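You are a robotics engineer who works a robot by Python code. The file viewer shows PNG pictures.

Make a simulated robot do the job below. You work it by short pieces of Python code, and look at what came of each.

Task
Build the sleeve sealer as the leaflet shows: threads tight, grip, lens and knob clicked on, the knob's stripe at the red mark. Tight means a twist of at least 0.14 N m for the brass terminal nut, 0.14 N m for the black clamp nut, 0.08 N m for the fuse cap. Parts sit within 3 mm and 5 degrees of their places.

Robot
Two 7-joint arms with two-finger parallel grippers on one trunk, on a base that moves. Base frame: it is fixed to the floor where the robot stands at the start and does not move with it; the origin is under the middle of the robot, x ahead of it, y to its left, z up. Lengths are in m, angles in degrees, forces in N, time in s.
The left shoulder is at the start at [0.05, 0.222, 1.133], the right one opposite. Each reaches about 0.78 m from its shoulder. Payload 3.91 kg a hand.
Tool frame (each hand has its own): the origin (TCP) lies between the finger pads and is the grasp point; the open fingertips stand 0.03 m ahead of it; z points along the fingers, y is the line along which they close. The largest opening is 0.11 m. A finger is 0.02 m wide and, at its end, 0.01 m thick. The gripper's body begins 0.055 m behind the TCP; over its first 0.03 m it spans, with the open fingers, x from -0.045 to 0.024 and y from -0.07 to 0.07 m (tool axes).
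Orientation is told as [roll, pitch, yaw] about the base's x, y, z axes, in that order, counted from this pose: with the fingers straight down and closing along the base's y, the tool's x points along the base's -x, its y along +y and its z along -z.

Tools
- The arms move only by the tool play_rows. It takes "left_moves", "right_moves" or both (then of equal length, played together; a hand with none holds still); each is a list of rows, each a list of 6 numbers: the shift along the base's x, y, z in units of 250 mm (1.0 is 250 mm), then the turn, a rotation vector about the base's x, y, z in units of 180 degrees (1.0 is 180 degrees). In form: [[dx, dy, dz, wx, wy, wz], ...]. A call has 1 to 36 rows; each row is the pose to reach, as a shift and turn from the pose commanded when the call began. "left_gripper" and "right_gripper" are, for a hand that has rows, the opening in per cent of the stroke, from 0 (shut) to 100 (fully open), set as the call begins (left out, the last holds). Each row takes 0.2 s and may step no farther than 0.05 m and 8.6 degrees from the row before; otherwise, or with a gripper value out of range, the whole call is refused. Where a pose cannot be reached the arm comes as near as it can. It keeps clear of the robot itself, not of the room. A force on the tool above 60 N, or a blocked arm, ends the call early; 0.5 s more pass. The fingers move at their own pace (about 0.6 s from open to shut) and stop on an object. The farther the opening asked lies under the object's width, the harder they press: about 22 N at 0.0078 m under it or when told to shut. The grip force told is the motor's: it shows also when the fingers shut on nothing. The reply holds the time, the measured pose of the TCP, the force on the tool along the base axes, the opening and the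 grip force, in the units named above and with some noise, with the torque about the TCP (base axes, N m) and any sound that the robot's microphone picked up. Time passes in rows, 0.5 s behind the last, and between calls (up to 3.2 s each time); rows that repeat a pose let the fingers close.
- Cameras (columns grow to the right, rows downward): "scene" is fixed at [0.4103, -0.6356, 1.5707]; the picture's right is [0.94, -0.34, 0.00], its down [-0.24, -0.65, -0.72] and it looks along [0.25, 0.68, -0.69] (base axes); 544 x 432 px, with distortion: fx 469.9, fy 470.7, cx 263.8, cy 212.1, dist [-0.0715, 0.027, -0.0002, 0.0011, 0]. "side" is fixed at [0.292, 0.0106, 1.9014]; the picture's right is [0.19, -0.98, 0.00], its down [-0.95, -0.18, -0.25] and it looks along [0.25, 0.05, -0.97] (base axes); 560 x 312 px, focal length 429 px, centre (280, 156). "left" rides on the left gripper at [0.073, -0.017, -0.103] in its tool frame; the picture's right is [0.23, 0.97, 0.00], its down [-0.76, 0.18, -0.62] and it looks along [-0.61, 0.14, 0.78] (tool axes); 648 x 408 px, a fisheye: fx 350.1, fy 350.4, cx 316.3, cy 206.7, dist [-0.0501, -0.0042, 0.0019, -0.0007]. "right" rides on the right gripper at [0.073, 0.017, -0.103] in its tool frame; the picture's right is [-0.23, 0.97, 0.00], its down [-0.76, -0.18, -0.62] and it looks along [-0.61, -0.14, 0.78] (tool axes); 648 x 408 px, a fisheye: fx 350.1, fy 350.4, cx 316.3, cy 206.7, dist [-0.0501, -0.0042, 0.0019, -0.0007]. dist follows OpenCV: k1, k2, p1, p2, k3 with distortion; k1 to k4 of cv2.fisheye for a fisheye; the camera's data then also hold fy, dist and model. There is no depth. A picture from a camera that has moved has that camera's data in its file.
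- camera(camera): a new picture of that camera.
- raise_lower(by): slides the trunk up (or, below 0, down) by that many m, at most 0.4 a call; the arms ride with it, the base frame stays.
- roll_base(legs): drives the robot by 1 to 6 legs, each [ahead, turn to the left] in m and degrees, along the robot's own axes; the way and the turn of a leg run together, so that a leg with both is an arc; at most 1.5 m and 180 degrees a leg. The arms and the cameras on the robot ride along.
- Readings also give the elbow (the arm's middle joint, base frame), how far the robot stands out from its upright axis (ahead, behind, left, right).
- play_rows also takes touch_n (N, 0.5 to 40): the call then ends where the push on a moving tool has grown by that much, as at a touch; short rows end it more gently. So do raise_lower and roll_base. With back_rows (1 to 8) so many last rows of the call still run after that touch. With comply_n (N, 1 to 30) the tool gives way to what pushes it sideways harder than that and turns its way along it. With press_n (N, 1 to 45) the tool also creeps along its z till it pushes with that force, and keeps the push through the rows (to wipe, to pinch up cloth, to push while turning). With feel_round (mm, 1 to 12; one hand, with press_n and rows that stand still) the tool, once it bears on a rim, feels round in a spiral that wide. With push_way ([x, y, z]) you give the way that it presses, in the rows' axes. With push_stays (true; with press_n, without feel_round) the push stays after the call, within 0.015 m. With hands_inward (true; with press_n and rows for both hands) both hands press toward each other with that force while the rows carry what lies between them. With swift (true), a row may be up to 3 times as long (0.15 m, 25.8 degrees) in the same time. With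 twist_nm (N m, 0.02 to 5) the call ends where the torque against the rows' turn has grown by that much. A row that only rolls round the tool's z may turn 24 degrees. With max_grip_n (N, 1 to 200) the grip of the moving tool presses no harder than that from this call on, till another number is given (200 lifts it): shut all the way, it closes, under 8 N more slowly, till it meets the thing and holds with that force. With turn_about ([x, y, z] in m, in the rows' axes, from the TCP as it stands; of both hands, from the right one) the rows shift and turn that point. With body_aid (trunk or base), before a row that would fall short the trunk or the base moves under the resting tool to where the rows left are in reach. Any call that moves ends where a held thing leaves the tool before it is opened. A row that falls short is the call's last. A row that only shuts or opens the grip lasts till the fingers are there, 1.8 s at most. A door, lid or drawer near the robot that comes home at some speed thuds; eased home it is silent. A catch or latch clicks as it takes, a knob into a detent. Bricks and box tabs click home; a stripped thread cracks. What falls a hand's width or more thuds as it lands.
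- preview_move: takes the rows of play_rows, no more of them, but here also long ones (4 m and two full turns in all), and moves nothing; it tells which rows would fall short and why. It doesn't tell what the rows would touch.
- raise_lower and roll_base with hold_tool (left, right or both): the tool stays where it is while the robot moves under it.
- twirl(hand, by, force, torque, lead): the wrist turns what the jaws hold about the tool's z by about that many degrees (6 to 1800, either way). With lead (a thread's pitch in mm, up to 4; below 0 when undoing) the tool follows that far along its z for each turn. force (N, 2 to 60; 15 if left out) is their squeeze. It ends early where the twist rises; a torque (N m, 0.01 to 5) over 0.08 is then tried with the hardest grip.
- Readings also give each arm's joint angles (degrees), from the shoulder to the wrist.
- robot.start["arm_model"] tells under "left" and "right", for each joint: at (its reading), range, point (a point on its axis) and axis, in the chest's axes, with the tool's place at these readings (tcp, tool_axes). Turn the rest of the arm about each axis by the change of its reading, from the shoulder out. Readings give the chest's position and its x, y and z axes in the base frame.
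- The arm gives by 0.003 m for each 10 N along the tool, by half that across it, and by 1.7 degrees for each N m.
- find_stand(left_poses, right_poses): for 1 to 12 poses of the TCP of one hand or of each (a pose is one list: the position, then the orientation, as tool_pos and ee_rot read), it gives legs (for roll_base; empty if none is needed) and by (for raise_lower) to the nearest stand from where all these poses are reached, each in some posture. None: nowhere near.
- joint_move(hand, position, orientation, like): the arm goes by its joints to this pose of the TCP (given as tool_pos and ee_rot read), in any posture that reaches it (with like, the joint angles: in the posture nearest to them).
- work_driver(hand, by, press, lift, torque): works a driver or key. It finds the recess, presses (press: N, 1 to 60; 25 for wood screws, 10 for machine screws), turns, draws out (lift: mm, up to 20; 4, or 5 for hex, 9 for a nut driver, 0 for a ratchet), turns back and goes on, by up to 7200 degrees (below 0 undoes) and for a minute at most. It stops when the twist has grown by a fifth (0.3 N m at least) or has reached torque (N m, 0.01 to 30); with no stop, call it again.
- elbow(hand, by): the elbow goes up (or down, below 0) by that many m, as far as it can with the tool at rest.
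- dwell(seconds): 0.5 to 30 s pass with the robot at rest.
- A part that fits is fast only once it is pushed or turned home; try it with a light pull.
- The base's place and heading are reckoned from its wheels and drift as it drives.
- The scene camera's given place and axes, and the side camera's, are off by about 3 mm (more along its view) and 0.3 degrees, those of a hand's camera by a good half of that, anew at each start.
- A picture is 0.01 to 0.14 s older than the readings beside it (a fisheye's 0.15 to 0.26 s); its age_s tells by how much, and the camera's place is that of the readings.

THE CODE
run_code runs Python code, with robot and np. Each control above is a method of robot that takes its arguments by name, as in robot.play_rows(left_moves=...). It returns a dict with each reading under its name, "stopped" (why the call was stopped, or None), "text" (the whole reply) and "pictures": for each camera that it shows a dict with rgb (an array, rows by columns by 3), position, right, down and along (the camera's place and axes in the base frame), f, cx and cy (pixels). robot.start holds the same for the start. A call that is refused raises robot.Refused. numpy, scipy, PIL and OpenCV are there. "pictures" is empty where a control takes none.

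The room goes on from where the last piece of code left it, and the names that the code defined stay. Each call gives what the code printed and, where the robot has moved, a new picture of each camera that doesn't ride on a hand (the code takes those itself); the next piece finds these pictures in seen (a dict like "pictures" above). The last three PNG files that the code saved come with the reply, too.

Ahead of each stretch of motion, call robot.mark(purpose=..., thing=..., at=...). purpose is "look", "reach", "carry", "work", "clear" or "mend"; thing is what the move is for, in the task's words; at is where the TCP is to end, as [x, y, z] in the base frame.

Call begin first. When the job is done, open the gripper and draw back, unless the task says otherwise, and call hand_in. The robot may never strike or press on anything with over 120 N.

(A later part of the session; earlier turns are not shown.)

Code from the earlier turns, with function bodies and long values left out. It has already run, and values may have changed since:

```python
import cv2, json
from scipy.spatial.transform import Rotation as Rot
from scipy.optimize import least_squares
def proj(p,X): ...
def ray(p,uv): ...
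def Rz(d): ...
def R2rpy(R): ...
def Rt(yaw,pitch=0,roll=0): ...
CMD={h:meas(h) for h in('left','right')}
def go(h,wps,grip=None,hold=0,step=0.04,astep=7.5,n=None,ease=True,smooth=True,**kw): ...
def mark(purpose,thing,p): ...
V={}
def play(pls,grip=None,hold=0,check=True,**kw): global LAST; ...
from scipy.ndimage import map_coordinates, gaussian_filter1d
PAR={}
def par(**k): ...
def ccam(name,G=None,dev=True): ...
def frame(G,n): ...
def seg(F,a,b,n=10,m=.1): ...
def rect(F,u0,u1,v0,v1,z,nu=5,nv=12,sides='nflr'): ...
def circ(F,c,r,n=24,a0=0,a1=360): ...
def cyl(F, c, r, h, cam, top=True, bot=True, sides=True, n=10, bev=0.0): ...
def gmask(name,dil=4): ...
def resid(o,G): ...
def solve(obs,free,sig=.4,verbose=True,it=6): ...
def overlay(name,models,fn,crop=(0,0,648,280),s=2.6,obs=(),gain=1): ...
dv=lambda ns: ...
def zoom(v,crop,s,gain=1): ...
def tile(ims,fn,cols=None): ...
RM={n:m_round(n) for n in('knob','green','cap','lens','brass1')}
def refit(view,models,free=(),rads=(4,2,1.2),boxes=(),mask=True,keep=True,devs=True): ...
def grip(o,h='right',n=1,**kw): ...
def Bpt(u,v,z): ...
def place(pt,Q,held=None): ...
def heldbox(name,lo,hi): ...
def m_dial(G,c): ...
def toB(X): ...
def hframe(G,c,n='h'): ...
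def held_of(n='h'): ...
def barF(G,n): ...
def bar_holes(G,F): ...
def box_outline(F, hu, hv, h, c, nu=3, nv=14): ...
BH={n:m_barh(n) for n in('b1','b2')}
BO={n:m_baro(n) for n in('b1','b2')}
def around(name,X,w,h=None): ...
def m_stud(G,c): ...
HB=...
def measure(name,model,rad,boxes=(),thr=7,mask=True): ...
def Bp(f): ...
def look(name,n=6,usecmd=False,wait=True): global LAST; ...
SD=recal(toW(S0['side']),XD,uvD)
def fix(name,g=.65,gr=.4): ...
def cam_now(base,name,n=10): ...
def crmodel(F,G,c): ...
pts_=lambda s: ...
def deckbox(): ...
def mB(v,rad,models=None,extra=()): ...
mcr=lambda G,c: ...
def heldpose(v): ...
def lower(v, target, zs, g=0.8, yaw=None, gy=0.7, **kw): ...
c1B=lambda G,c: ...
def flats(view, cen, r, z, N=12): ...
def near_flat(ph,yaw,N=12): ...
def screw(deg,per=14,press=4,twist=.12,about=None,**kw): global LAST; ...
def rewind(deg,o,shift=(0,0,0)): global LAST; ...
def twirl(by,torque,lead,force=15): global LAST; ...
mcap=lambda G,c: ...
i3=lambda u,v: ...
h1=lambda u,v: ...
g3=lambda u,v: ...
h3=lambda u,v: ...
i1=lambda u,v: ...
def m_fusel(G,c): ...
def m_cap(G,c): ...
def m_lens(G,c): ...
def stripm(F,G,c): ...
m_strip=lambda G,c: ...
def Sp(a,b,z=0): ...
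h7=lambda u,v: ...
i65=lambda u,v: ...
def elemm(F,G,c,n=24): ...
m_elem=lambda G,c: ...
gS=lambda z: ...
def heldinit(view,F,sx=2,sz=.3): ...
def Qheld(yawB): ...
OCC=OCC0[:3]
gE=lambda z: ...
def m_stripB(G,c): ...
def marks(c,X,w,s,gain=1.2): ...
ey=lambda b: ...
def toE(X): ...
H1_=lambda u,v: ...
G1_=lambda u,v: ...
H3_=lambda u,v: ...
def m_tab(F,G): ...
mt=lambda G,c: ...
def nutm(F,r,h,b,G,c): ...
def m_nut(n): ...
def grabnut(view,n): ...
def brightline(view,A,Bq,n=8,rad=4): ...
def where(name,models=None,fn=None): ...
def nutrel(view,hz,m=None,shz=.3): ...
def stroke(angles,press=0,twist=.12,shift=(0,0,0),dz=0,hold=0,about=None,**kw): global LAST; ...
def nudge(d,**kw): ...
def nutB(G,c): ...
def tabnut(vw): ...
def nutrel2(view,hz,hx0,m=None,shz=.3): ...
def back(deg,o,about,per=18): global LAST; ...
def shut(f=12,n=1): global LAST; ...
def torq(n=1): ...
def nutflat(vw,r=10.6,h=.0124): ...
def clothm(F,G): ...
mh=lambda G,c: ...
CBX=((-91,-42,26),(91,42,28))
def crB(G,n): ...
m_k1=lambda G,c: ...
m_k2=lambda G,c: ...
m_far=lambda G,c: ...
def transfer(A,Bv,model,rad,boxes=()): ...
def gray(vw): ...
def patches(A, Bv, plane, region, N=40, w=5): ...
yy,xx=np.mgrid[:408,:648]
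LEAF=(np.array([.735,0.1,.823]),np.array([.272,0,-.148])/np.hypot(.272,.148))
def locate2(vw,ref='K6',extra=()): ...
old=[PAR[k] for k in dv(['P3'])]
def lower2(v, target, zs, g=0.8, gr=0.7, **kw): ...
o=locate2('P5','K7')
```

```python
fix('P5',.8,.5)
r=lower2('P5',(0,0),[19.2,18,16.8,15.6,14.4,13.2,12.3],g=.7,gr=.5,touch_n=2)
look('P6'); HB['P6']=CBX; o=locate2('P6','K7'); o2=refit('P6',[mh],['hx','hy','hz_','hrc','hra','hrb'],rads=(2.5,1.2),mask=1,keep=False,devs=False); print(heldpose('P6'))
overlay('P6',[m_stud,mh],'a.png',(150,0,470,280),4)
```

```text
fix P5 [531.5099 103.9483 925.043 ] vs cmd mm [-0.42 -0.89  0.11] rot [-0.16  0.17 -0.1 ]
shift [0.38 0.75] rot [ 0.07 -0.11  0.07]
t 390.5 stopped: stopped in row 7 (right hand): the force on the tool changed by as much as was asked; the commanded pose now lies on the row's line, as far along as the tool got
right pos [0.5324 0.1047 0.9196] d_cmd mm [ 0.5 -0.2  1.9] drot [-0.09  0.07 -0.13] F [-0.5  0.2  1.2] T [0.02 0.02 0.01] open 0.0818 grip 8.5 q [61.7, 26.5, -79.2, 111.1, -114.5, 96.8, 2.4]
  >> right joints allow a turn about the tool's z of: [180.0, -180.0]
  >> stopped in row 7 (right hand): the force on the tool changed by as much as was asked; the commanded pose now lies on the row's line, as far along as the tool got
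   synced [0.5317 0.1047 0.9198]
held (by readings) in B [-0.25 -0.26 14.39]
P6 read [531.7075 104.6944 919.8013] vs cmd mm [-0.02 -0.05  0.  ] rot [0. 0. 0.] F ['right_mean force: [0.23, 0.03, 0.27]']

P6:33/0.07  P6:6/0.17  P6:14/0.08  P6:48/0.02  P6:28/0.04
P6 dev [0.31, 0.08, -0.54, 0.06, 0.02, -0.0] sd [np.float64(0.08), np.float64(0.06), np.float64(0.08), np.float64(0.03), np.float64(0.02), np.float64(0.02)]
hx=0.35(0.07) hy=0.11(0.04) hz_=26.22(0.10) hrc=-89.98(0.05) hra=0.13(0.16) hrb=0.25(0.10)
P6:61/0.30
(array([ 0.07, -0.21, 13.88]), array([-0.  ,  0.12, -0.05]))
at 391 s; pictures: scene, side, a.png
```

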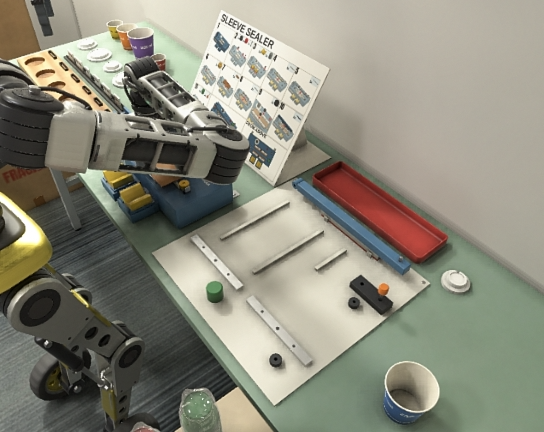

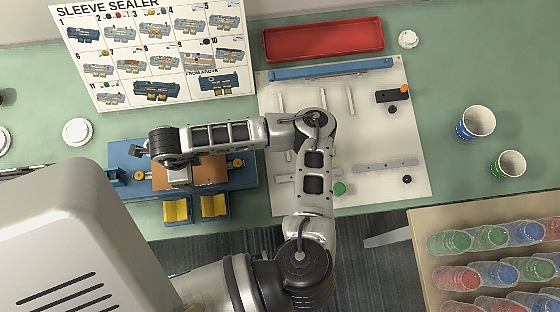

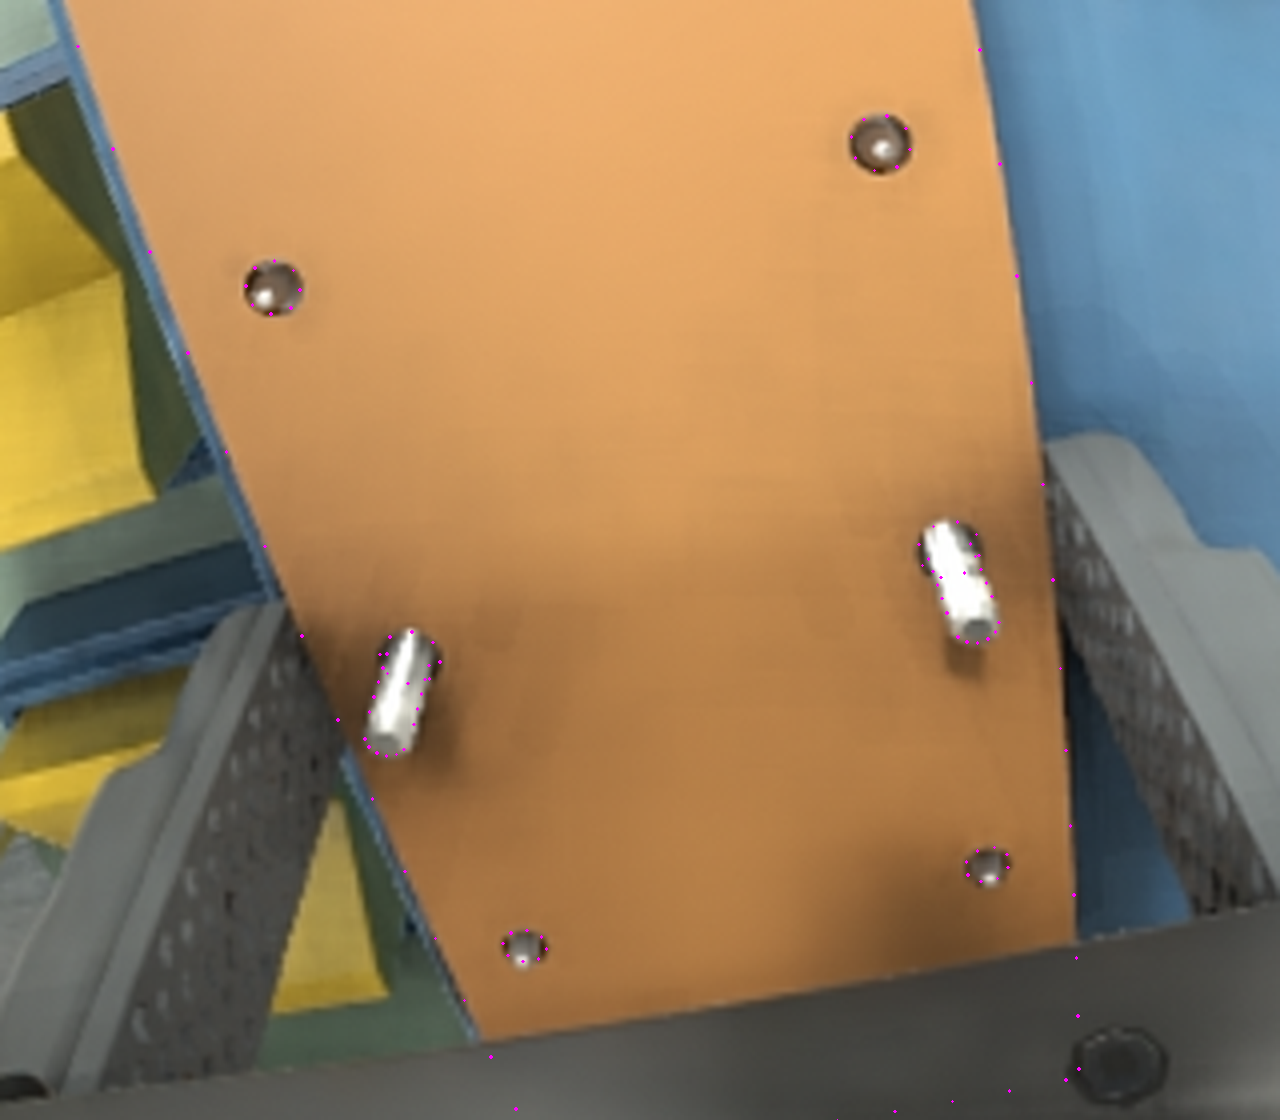

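```python
p,Q=CMD['right']; mark('clear','brown cloth',p+[0,0,.035])
r=play({'right':[(p,Q),(p,Q),(p+[0,0,.015],Q),(p+[0,-.006,.036],Q)]},{'right':.091},check=False,max_grip_n=200)
F=barF(PAR,'b1'); tg=np.array([F[0][0],F[0][1],PAR['Mz']+2+30+20])*1e-3; Qb=Rt(-90+PAR['b1yaw'])
mark('reach','first clamp bar',tg-[0,0,.02])
r=go('right',[(np.array([.52,-.03,.96]),Qb),(np.array([.503,-.12,.945]),Qb),(tg+[0,.010,.025],Qb),(tg,Qb)],grip=.028)
look('Q1',usecmd=True)
o=refit('Q1',[BH['b1'],BO['b1'],RM['green']],['b1u','b1v','b1yaw'],rads=(5,2.5,1.2),keep=False)
print(ccam('Q1')['T'][0]*1e3,R2rpy(ccam('Q1')['T'][1]))
overlay('Q1',[BH['b1'],BO['b1'],RM['green']],'a.png',obs=o)
zoom(cam_now(SD,'side'),(100,120,270,230),8,1.1).save('b.png')
```

```text
t 392.5 stopped: None
right pos [0.5308 0.0991 0.9568] d_cmd mm [-1.   0.4  1. ] drot [ 0.12 -0.07 -0.06] F [ 0.3  0.  -0.2] T [0.01 0.03 0.  ] open 0.0906 grip 0.2 q [64.8, 27.5, -76.1, 114.5, -109.9, 100.7, 4.0]
  >> right joints allow a turn about the tool's z of: [170.0, -180.0]
t 395.0 stopped: None
right pos [ 0.4959 -0.1854  0.8755] d_cmd mm [-0.1 -0.5  0. ] drot [ 0.1  -0.2  -0.22] F [-0.  -0.4 -0.3] T [-0.01 -0.01 -0.03] open 0.0275 grip 0.1 q [43.1, 87.0, -77.9, 130.5, -116.2, 66.0, -29.4]
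  >> right joints allow a turn about the tool's z of: [200.0, -140.0]
Q1 read [ 495.6982 -185.5518  875.0643] vs cmd mm [-0.33 -0.63 -0.43] rot [-0.06 -0.12 -0.08] F ['right_mean force: [0.09, -0.25, 0.1]']
b1u=495.81(0.70) b1v=-184.61(0.70) b1yaw=0.41(0.14)
Q1:30/0.36  Q1:17/0.42
Q1 dev [-0.06, 0.02, -0.53, 0.06, -0.05, -0.0]
[ 495.6426 -185.5332  874.5327] [  0.1643  -0.0067 -89.6631]
at 396 s; pictures: scene, side, a.png, b.png
```

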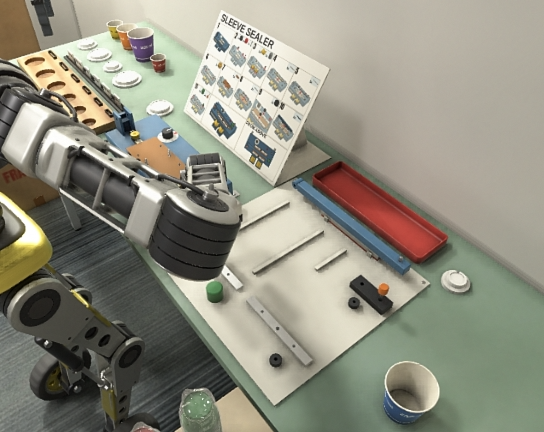

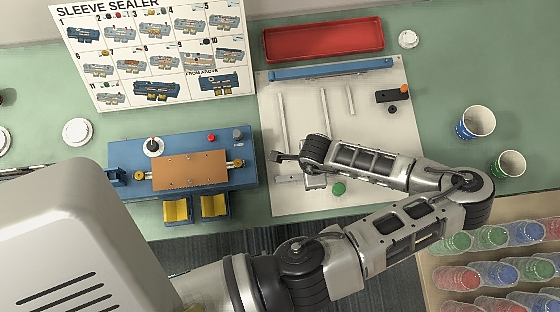

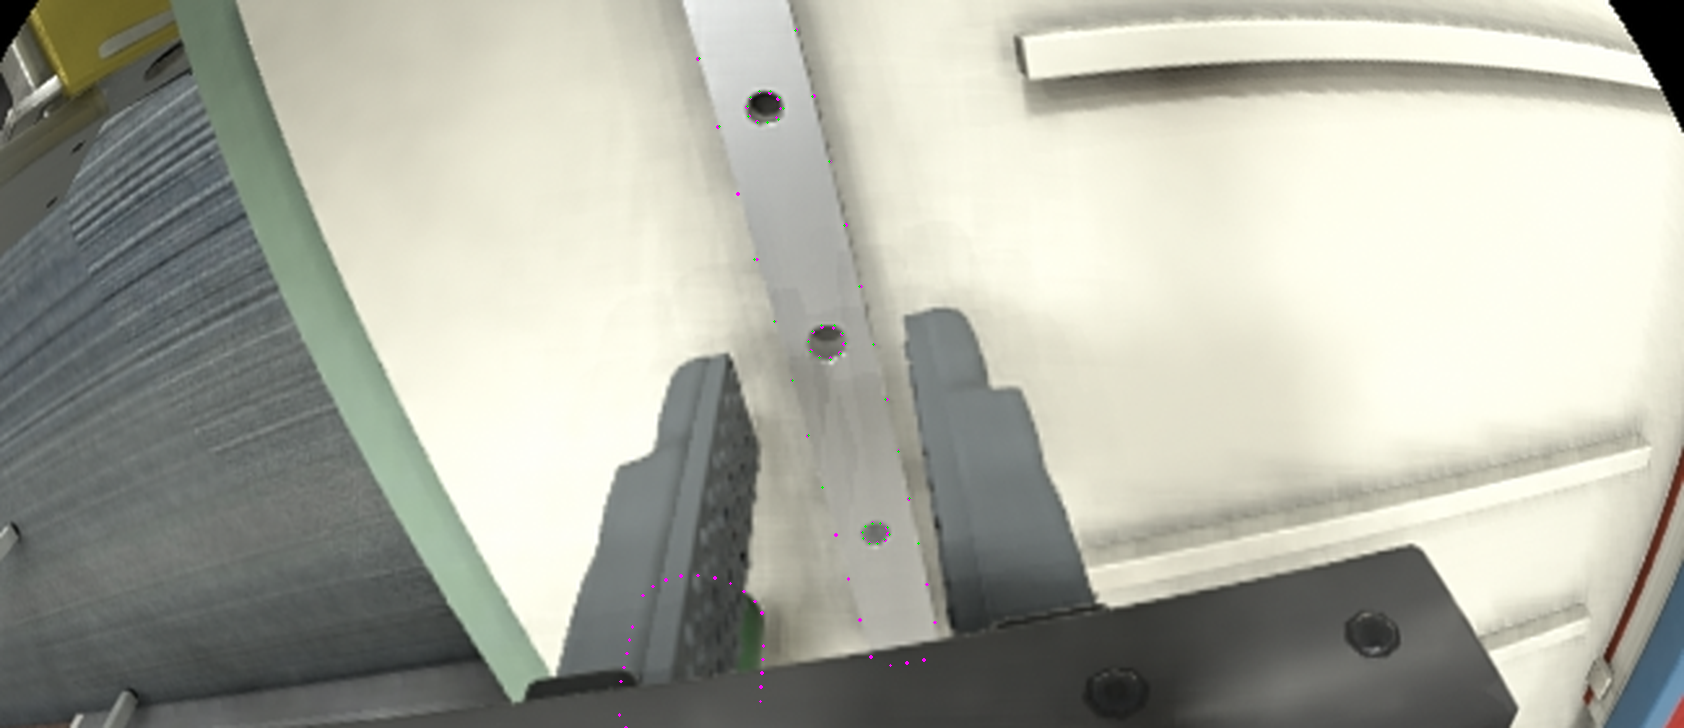

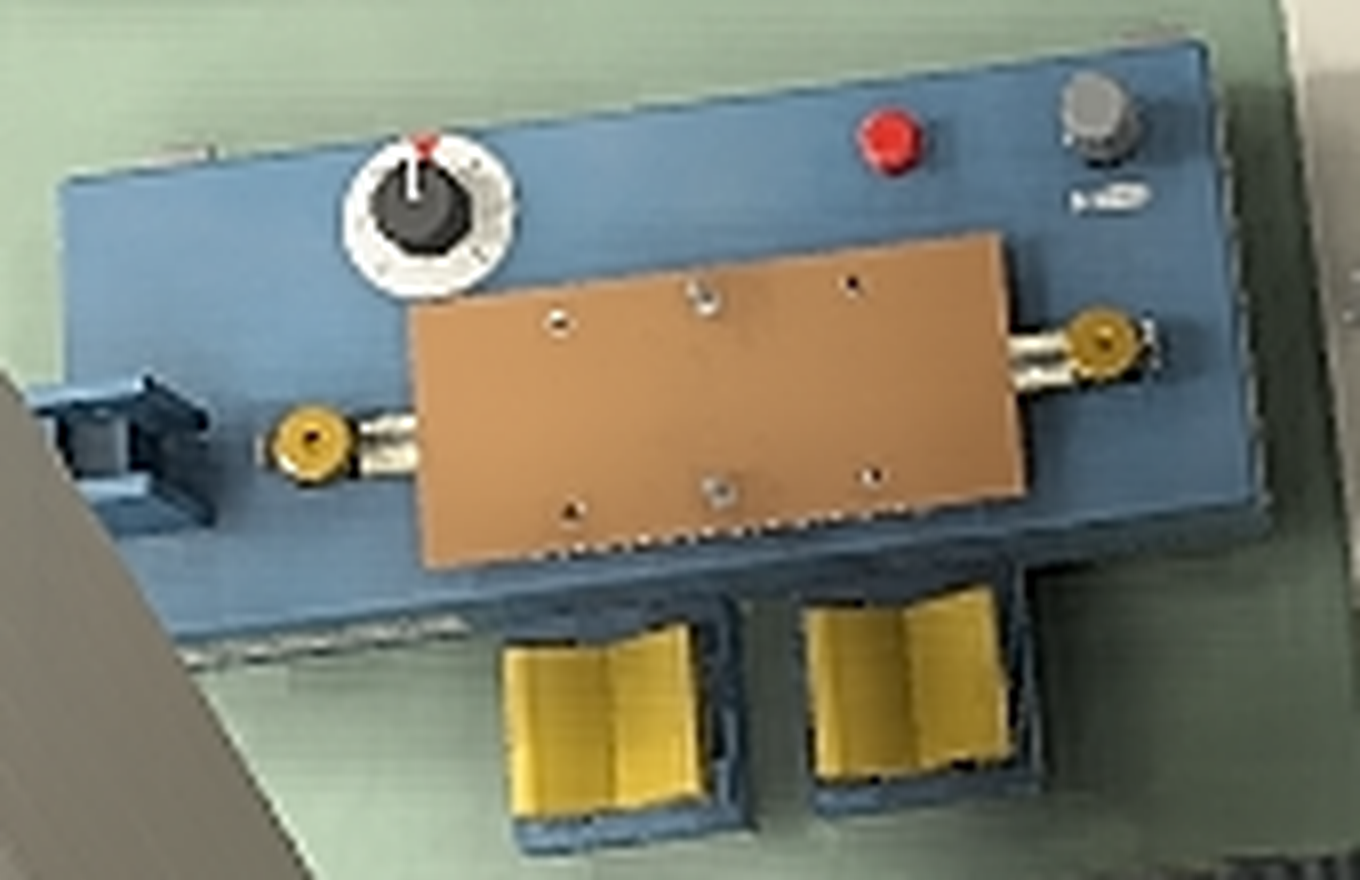

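```python
fix('Q1',.65,.4); p,Q=CMD['right']; c=ccam('Q1'); e=np.array([PAR['b1u'],PAR['b1v']])*1e-3-c['T'][0][:2]; d=np.r_[e*.8,0]; print(d)
r=play({'right':[(p+d-[0,0,dz],Q) for dz in (.008,.015,.018,.019)]},touch_n=3)
r=grip(0,max_grip_n=200)
look('Q2',usecmd=True)
heldinit('Q2',barF(PAR,'b1'),sx=1,sz=.5)
mh=lambda G,c: bar_holes(G,hframe(G,c))+box_outline(hframe(G,c),G['bw'],G['bL'],G['bh'],c)
o2=refit('Q2',[mh],['hx','hy','hz_','hra','hrb','hrc'],rads=(3,2,1.2),mask=1,keep=False,devs=False)
overlay('Q2',[mh],'a.png',(150,0,470,280),4,obs=o2)
```

```text
fix Q1 [ 495.6426 -185.5332  874.5327] vs cmd mm [-0.38 -0.61 -0.97] rot [-0.01 -0.16 -0.08]
[0.0001 0.0007 0.    ]
t 396.8 stopped: None
right pos [ 0.4961 -0.1845  0.8573] d_cmd mm [0.2 0.1 1.4] drot [ 0.   -0.13 -0.18] F [-0.4  0.2  0.4] T [ 0.01 -0.01  0.  ] open 0.0275 grip 0.0 q [41.5, 84.6, -79.0, 128.3, -118.8, 64.5, -28.4]
  >> right joints allow a turn about the tool's z of: [200.0, -140.0]
t 397.3 stopped: None
right pos [ 0.4961 -0.1846  0.8571] d_cmd mm [0.2 0.  1.2] drot [ 0.   -0.13 -0.28] F [0.2 0.5 0.1] T [-0.01  0.   -0.02] open 0.016 grip 22.0 q [41.5, 84.6, -79.0, 128.3, -118.8, 64.4, -28.4]
  >> left_mean force: [0.21, -0.22, 0.0]
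  >> right_mean force: [-0.15, 0.03, 0.14]
  >> right joints allow a turn about the tool's z of: [200.0, -140.0]
Q2 read [ 495.7923 -184.5299  856.4306] vs cmd mm [-0.12  0.05  0.56] rot [-0.05 -0.13 -0.09] F ['right_mean force: [-0.04, -0.02, -0.04]']
expected [-0.05 -0.06 25.21] [  0.19   0.06 -90.11]
hx=-0.89(0.13) hy=0.05(0.07) hz_=25.04(0.28) hra=0.40(0.29) hrb=-0.24(0.25) hrc=-90.32(0.09)
Q2:33/0.46
at 398 s; pictures: scene, side, a.png
```

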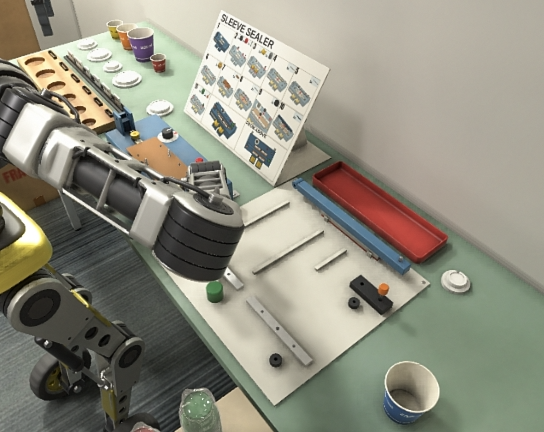

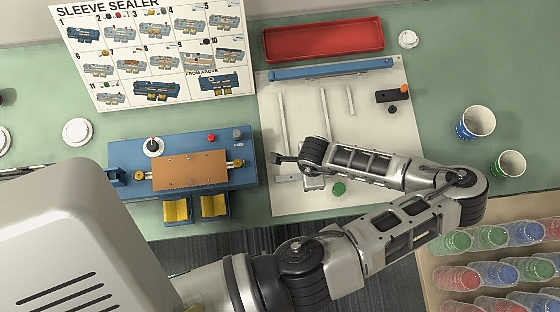

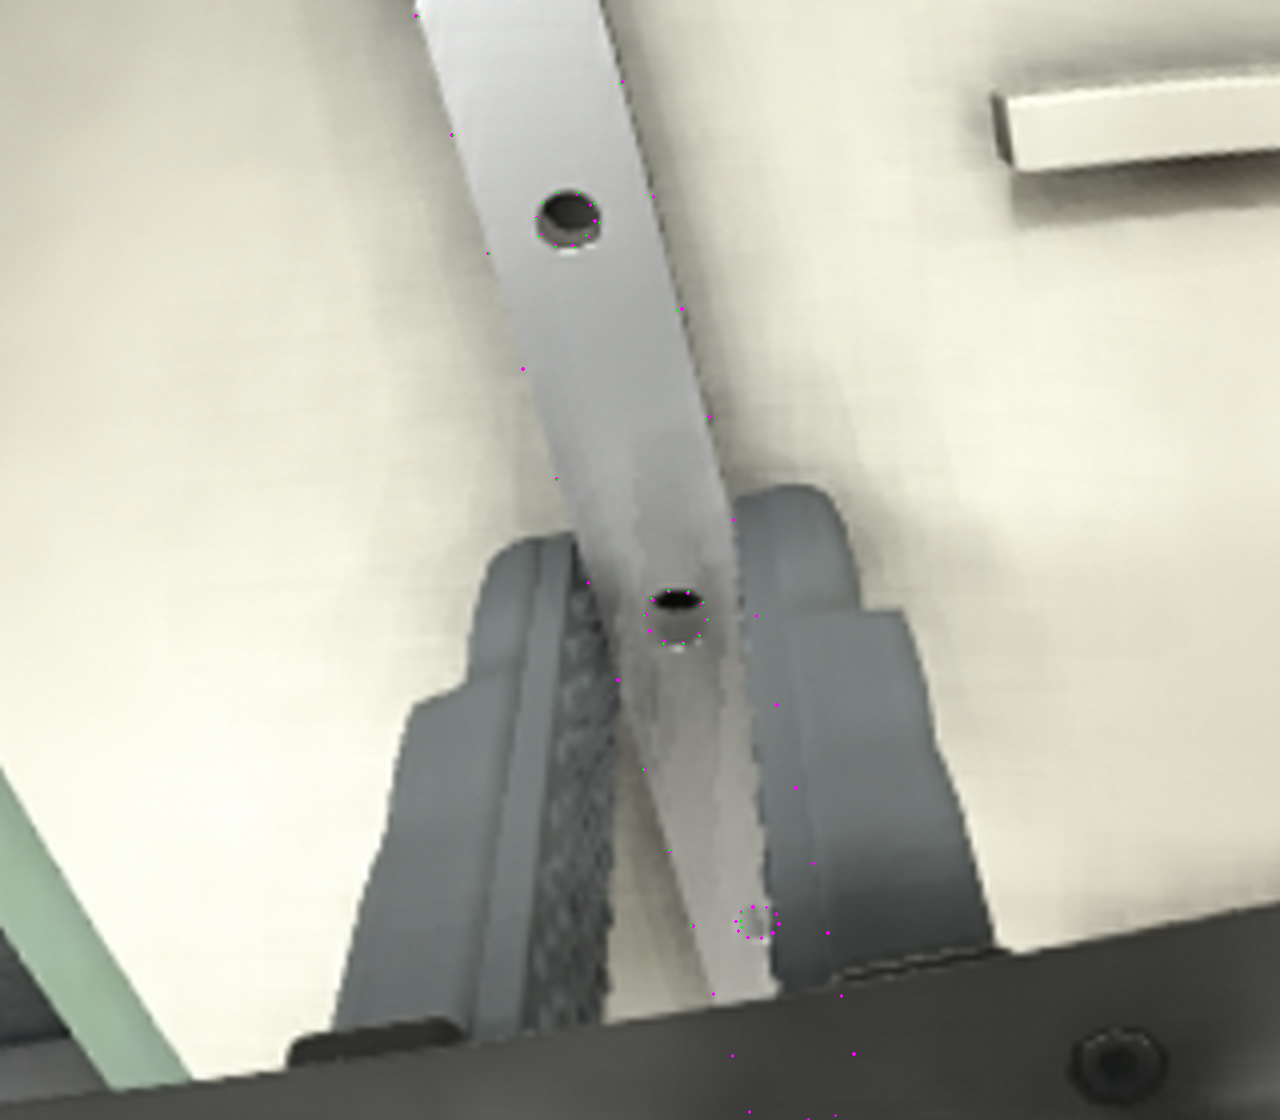

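```python
par(hra=(.1,.12),hrb=(.1,.12),hrc=(-89.96,.08),hy=(.08,.1))
o2=refit('Q2',[mh],['hx','hy','hz_','hra','hrb','hrc'],rads=(2,1.2),mask=1,keep=False,devs=False); PAR['hx']-=.12
fix('Q2',.4,.3); HELD=held_of(); p,Q=CMD['right']; Qn=Qheld(0); tgt=place(Bpt(30,0,41),Qn)
BBX=((-86,-8.5,24.8),(86,8.5,33))
mark('carry','first clamp bar',tgt[0])
r=go('right',[(p+[0,0,.03],Q),(np.array([.51,-.165,.94]),Q),(np.array([.545,-.07,.968]),Qn),(tgt[0]+[0,-.03,.014],Qn),tgt])
def clB(G):
    F=frame(G,'B'); return (F[0]+F[1]@np.array([G['wu'],G['wv'],G['wz']]),F[1]@Rz(G['wyaw']))
par(wu=(0,.4),wv=(-.2,.4),wz=(12.3,.6),wyaw=(0,.3))
m_clB=lambda G,c: rect(clB(G),-G['Cw'],G['Cw'],-G['Cl'],G['Cl'],0,10,16)+[circ(clB(G),(a*G['Chu'],b*G['Chv'],0),G['Cr'],8) for a in(-1,1) for b in(-1,1)]
m_stud2=lambda G,c: sum([cyl(frame(G,'B'),(s*30,0,20),G['ssr'],G['ssh']-20,c,bev=.8,n=6,bot=False) for s in(1,-1)],[])
look('Q3'); HB['Q3']=BBX
def locate3(vw,ref='K6',abs_=(m_stud2,m_lens,m_dial),cloth=True):
    hb=[heldbox(vw,*HB[vw])] if vw in HB else []; occ=hb+[(clB(PAR),(-41,-90,-1.5),(41,90,0))]+list(OCC)
    for rad in (4,2,1.2):
        o=[transfer(ref,vw,m,rad,occ) for m in (m_k1,m_k2,m_far)]+[measure(vw,m,rad,occ,thr=5,mask=2) for m in abs_]
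        if cloth: o+=[measure(vw,m_clB,rad,hb+BARS,thr=5,mask=2)]
        o=[x for x in o if x['ok'].sum()>2]
        pl=patches(ref,vw,LEAF,(xx>572)&(yy<235))
        o+=[x for x in (pl,) if x and len(x['m'])>2]; sd=solve(o,dv([vw])+(['wu','wv','wz','wyaw'] if cloth=='free' else []),verbose=rad==1.2)
    print(vw,'dev',[round(PAR[k],2) for k in dv([vw])],'sd',[round(float(sd[k]),2) for k in dv([vw])]); return o
BARS=[]
o=locate3('Q3',cloth='free'); o2=refit('Q3',[mh],['hx','hy','hrc'],rads=(2,1.2),mask=1,keep=False,devs=False); print(heldpose('Q3'))
overlay('Q3',[m_k1,m_k2,m_far,m_clB,m_stud2,m_lens,mh],'a.png',(0,0,648,300),2.6,obs=o+o2)
```

```text
hx=-0.73(0.11) hy=0.03(0.05) hz_=24.84(0.25) hra=0.10(0.12) hrb=0.14(0.11) hrc=-89.99(0.05)
Q2:33/0.44
fix Q2 [ 495.7923 -184.5299  856.4306] vs cmd mm [-0.12  0.05  0.56] rot [-0.05 -0.13 -0.09]
t 400.6 stopped: None
right pos [0.5641 0.1074 0.9447] d_cmd mm [ 2.2  1.  -0.3] drot [ 0.14 -0.3   0.31] F [-0.2  0.6 -0.1] T [0.01 0.02 0.05] open 0.016 grip 21.9 q [63.8, 25.8, -75.3, 106.6, -112.3, 98.8, -2.8]
  >> right joints allow a turn about the tool's z of: [180.0, -170.0]
Q3 read [562.9447 106.7807 944.0538] vs cmd mm [ 0.98  0.45 -0.95] rot [ 0.18 -0.31  0.4 ] F ['right_mean force: [-0.32, -0.06, -1.09]']
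wu=0.16(0.12) wv=-0.49(0.15) wz=11.49(0.26) wyaw=0.07(0.10)
Q3:15/0.14  Q3:16/0.35  Q3:14/0.15  Q3:10/0.22  Q3:26/0.21  Q3:50/0.04
Q3 dev [-0.53, 0.71, -0.42, 0.03, -0.1, -0.0] sd [0.1, 0.12, 0.15, 0.08, 0.06, 0.02]
hx=-0.79(0.07) hy=-0.09(0.04) hrc=-90.00(0.05)
Q3:33/0.45
(array([30.52,  1.31, 39.63]), array([ 0.21, -0.41,  0.4 ]))
at 401 s; pictures: scene, side, a.png
```

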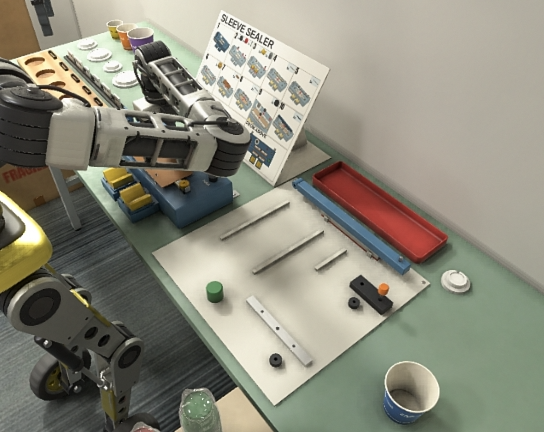

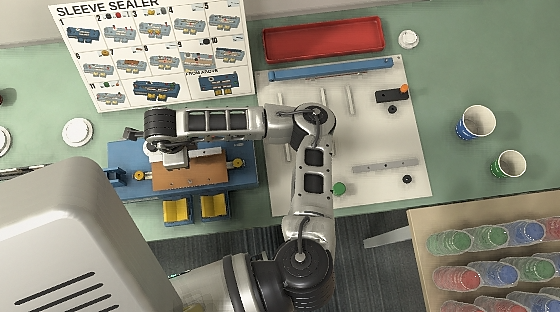

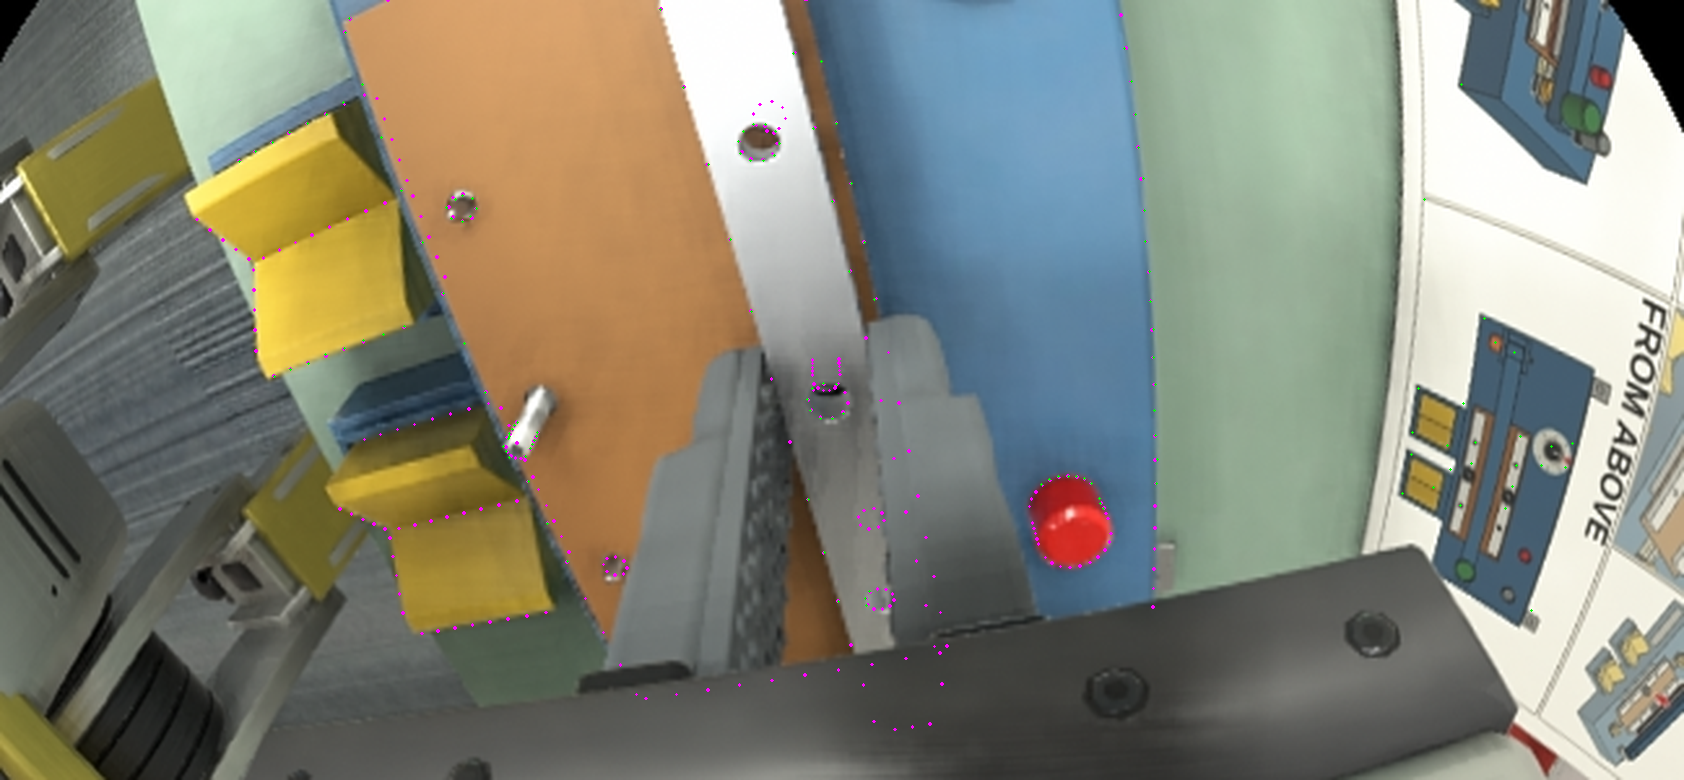

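```python
fix('Q3',.8,.6)
r=lower2('Q3',(30,0),[39.3],g=.8,gr=.7,touch_n=1.5)
look('Q4'); HB['Q4']=BBX; o=locate3('Q4'); o2=refit('Q4',[mh],['hx','hy','hrc'],rads=(2,1.2),mask=1,keep=False,devs=False); print(heldpose('Q4'))
```

```text
fix Q3 [562.4177 107.4896 943.637 ] vs cmd mm [ 0.45  1.16 -1.36] rot [ 0.21 -0.41  0.39]
shift [-0.41 -1.05] rot [-0.14  0.29 -0.28]
t 401.6 stopped: None
right pos [0.5633 0.1073 0.9446] d_cmd mm [1.2 1.  1. ] drot [-0.14  0.06 -0.15] F [ 0.1  0.1 -1.3] T [-0.02 -0.02  0.03] open 0.016 grip 22.2 q [63.8, 25.7, -75.2, 106.5, -112.0, 99.2, -2.4]
  >> right joints allow a turn about the tool's z of: [180.0, -170.0]
held (by readings) in B [29.94 -0.01 39.57]
Q4 read [562.1635 107.5084 943.6392] vs cmd mm [0.12 1.24 0.07] rot [-0.23  0.01 -0.09] F ['right_mean force: [0.46, 0.03, -0.53]']

Q4:15/0.21  Q4:17/0.30  Q4:14/0.25  Q4:11/0.20  Q4:25/0.21  Q4:52/0.07
Q4 dev [-0.27, -1.03, -0.31, 0.01, -0.15, 0.02] sd [0.08, 0.1, 0.09, 0.07, 0.05, 0.02]
hx=-0.77(0.07) hy=-0.06(0.05) hrc=-90.00(0.05)
Q4:31/0.41
(array([29.87,  0.12, 39.33]), array([-0.24, -0.11, -0.1 ]))
at 402 s; pictures: scene, side
```

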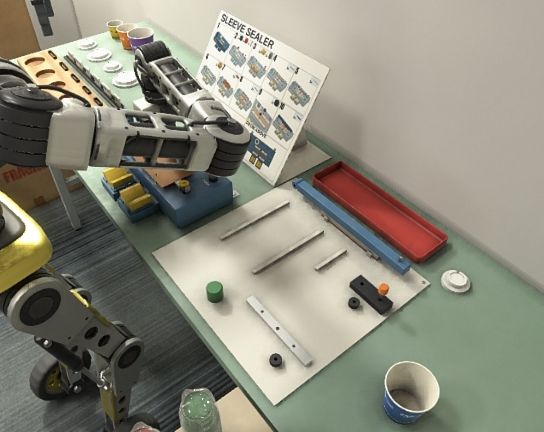

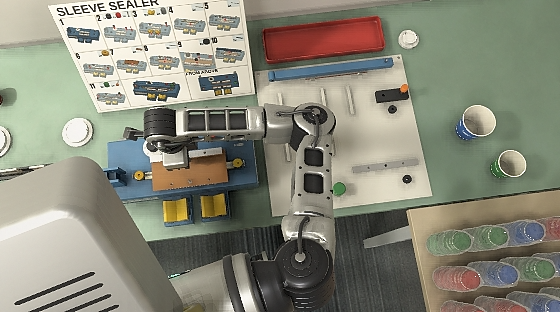

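```python
fix('Q4',.8,.5)
r=lower2('Q4',(30,0),[38.2,37,35.5,32,28.5,26,24.5,23,21.5,20,18.8,17.8],g=.6,gr=.4,touch_n=2.5)
look('Q5'); HB['Q5']=BBX; o=locate3('Q5','K7'); o2=refit('Q5',[mh],['hx','hy','hrc'],rads=(2,1.2),mask=1,keep=False,devs=False); print(heldpose('Q5'))
overlay('Q5',[m_clB,m_stud2,mh],'a.png',(150,0,470,280),4)
```

```text
fix Q4 [561.8913 106.4815 943.3262] vs cmd mm [-0.16  0.21 -0.25] rot [-0.22 -0.15 -0.07]
shift [ 0.08 -0.07] rot [0.1  0.04 0.04]
t 404.7 stopped: None
right pos [0.5619 0.1068 0.9237] d_cmd mm [-0.1  0.5  1.9] drot [ 0.17  0.49 -0.15] F [-0.9  0.2 -0.3] T [ 0.01 -0.   -0.03] open 0.016 grip 22.4 q [61.9, 26.1, -76.6, 105.3, -113.8, 96.7, -3.4]
  >> right joints allow a turn about the tool's z of: [180.0, -170.0]
held (by readings) in B [29.95  0.06 17.85]
Q5 read [561.594  106.3282 923.1695] vs cmd mm [-0.42  0.    1.32] rot [ 0.15  0.41 -0.05] F ['right_mean force: [-0.21, -0.16, -0.56]']

Q5:16/0.12  Q5:17/0.19  Q5:30/0.34  Q5:24/0.22  Q5:38/0.04
Q5 dev [0.19, -0.9, -0.04, -0.07, -0.0, -0.04] sd [0.05, 0.08, 0.07, 0.07, 0.04, 0.02]
hx=-0.74(0.07) hy=-0.06(0.05) hrc=-90.03(0.05)
Q5:31/0.39
(array([29.53, -0.78, 19.13]), array([ 0.05,  0.42, -0.09]))
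at 405 s; pictures: scene, side, a.png
```

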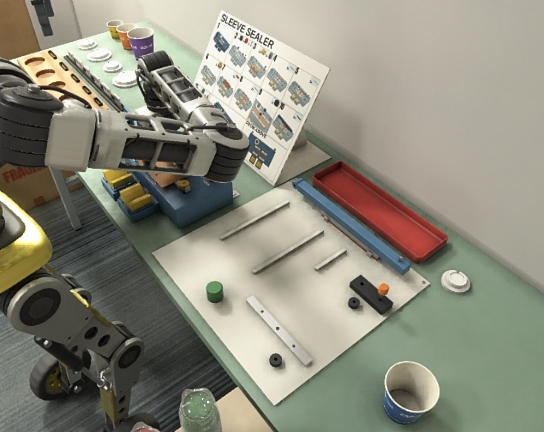

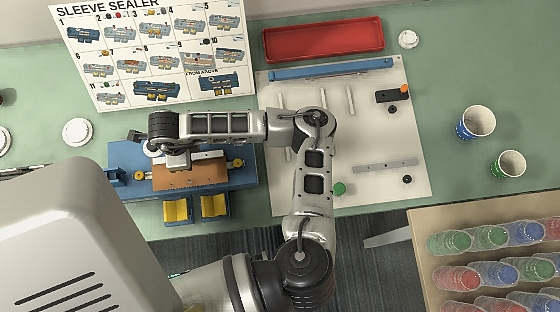

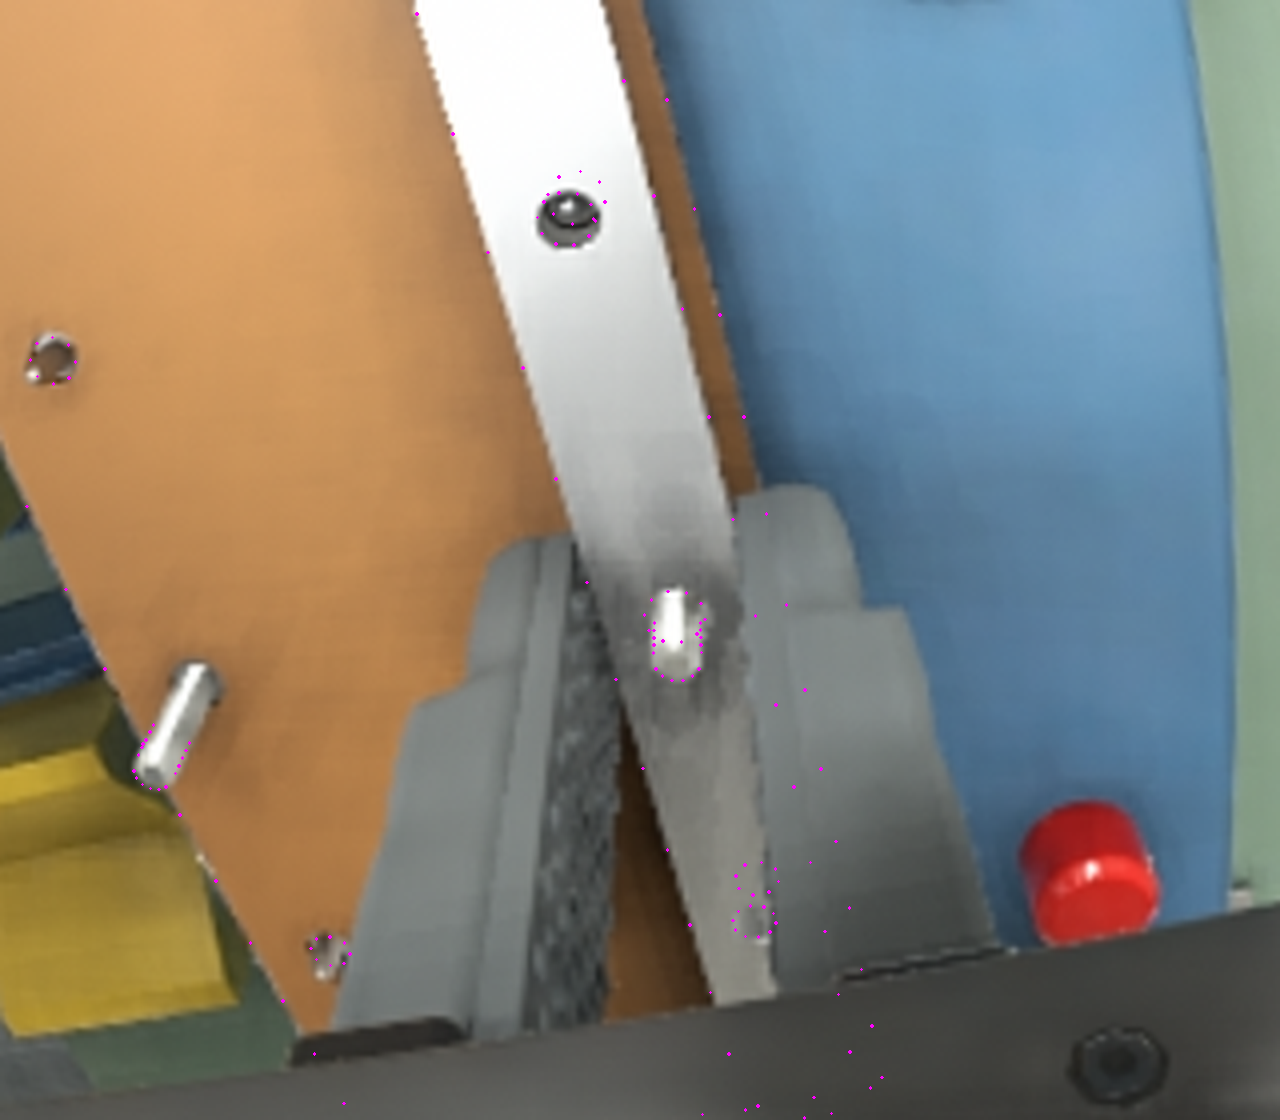

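```python
p,Q=CMD['right']
r=play({'right':[(p+[.0002,.0003,-dz],Q) for dz in (.001,.002,.003)]},touch_n=2,check=False)
look('Q6'); HB['Q6']=BBX; o=locate3('Q6','K7'); o2=refit('Q6',[mh],['hx','hy','hrc'],rads=(2,1.2),mask=1,keep=False,devs=False); print(heldpose('Q6')); B1POSE=heldpose('Q6')
p,Q=CMD['right']; mark('clear','first clamp bar',p+[0,0,.035])
F=barF(PAR,'b2'); tg=np.array([F[0][0],F[0][1],PAR['Mz']+2+30+20])*1e-3; Qb=Rt(-90+PAR['b2yaw'])
r=play({'right':[(p,Q),(p+[0,0,.013],Q),(p+[0,-.004,.032],Q)]},{'right':.028},check=False)
mark('reach','second clamp bar',tg-[0,0,.02])
r=go('right',[(np.array([.54,-.03,.96]),Qb),(np.array([.515,-.25,.945]),Qb),(tg+[0,.020,.025],Qb),(tg,Qb)])
look('R1',usecmd=True)
o=refit('R1',[BH['b2'],BO['b2'],m_nut('black1'),m_nut('black2'),RM['green']],['b2u','b2v','b2yaw'],rads=(5,2.5,1.2),keep=False)
print(ccam('R1')['T'][0]*1e3,R2rpy(ccam('R1')['T'][1]))
overlay('R1',[BH['b2'],BO['b2'],m_nut('black1'),m_nut('black2'),RM['green']],'a.png',obs=o)
```

```text
t 406.2 stopped: stopped in row 2 (right hand): the force on the tool changed by as much as was asked; the commanded pose now lies on the row's line, as far along as the tool got
right pos [0.562  0.1067 0.9235] d_cmd mm [-0.2  0.   4.7] drot [ 0.07  0.39 -0.05] F [ 0.1 -0.7  0.5] T [-0.05  0.04  0.02] open 0.016 grip 22.1 q [61.9, 26.1, -76.6, 105.3, -113.9, 96.7, -3.4]
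  >> right joints allow a turn about the tool's z of: [180.0, -170.0]
  >> stopped in row 2 (right hand): the force on the tool changed by as much as was asked; the commanded pose now lies on the row's line, as far along as the tool got
   synced [0.5617 0.1063 0.9228]
Q6 read [561.7003 106.3197 922.8385] vs cmd mm [ 0.03 -0.01 -0.  ] rot [ 0.    0.   -0.01] F ['right_mean force: [0.22, -0.25, -0.75]']

Q6:16/0.17  Q6:17/0.32  Q6:30/0.31  Q6:24/0.34  Q6:38/0.05
Q6 dev [0.24, -0.87, -0.05, -0.08, 0.01, -0.04] sd [0.05, 0.08, 0.07, 0.07, 0.04, 0.02]
hx=-0.77(0.07) hy=-0.01(0.05) hrc=-90.00(0.05)
Q6:31/0.40
(array([29.73, -0.81, 18.79]), array([-0.02,  0.43, -0.12]))
t 408.0 stopped: None
right pos [0.5628 0.1018 0.955 ] d_cmd mm [ 1.1 -0.5  0.2] drot [ 0.08 -0.01 -0.01] F [ 0.4 -0.3  0.4] T [ 0.03 -0.03  0.  ] open 0.0279 grip 0.0 q [64.7, 26.8, -74.2, 107.8, -110.2, 100.1, -2.3]
  >> right joints allow a turn about the tool's z of: [180.0, -170.0]
t 411.4 stopped: None
right pos [ 0.4987 -0.3856  0.8743] d_cmd mm [ 1.4 -0.9 -1.2] drot [ 0.1 -0.2 -0.1] F [-1.  -0.5 -0.4] T [ 0.03 -0.01 -0.01] open 0.0279 grip 0.1 q [45.3, 105.2, -87.3, 106.0, -89.9, 47.7, -77.4]
  >> right joints allow a turn about the tool's z of: [250.0, -90.0]
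R1 read [ 497.8809 -385.5745  874.5895] vs cmd mm [ 0.63 -0.91 -0.91] rot [-0.02 -0.11 -0.05] F ['right_mean force: [-0.03, -0.18, 0.47]']
b2u=496.76(0.29) b2v=-385.18(0.34) b2yaw=0.39(0.13)
R1:30/0.41  R1:19/0.28  R1:36/0.23
R1 dev [-0.07, -0.01, -0.37, 0.02, 0.02, -0.0]
[ 497.8107 -385.5809  874.2222] [  0.0929  -0.0051 -89.6522]
at 412 s; pictures: scene, side, a.png
```

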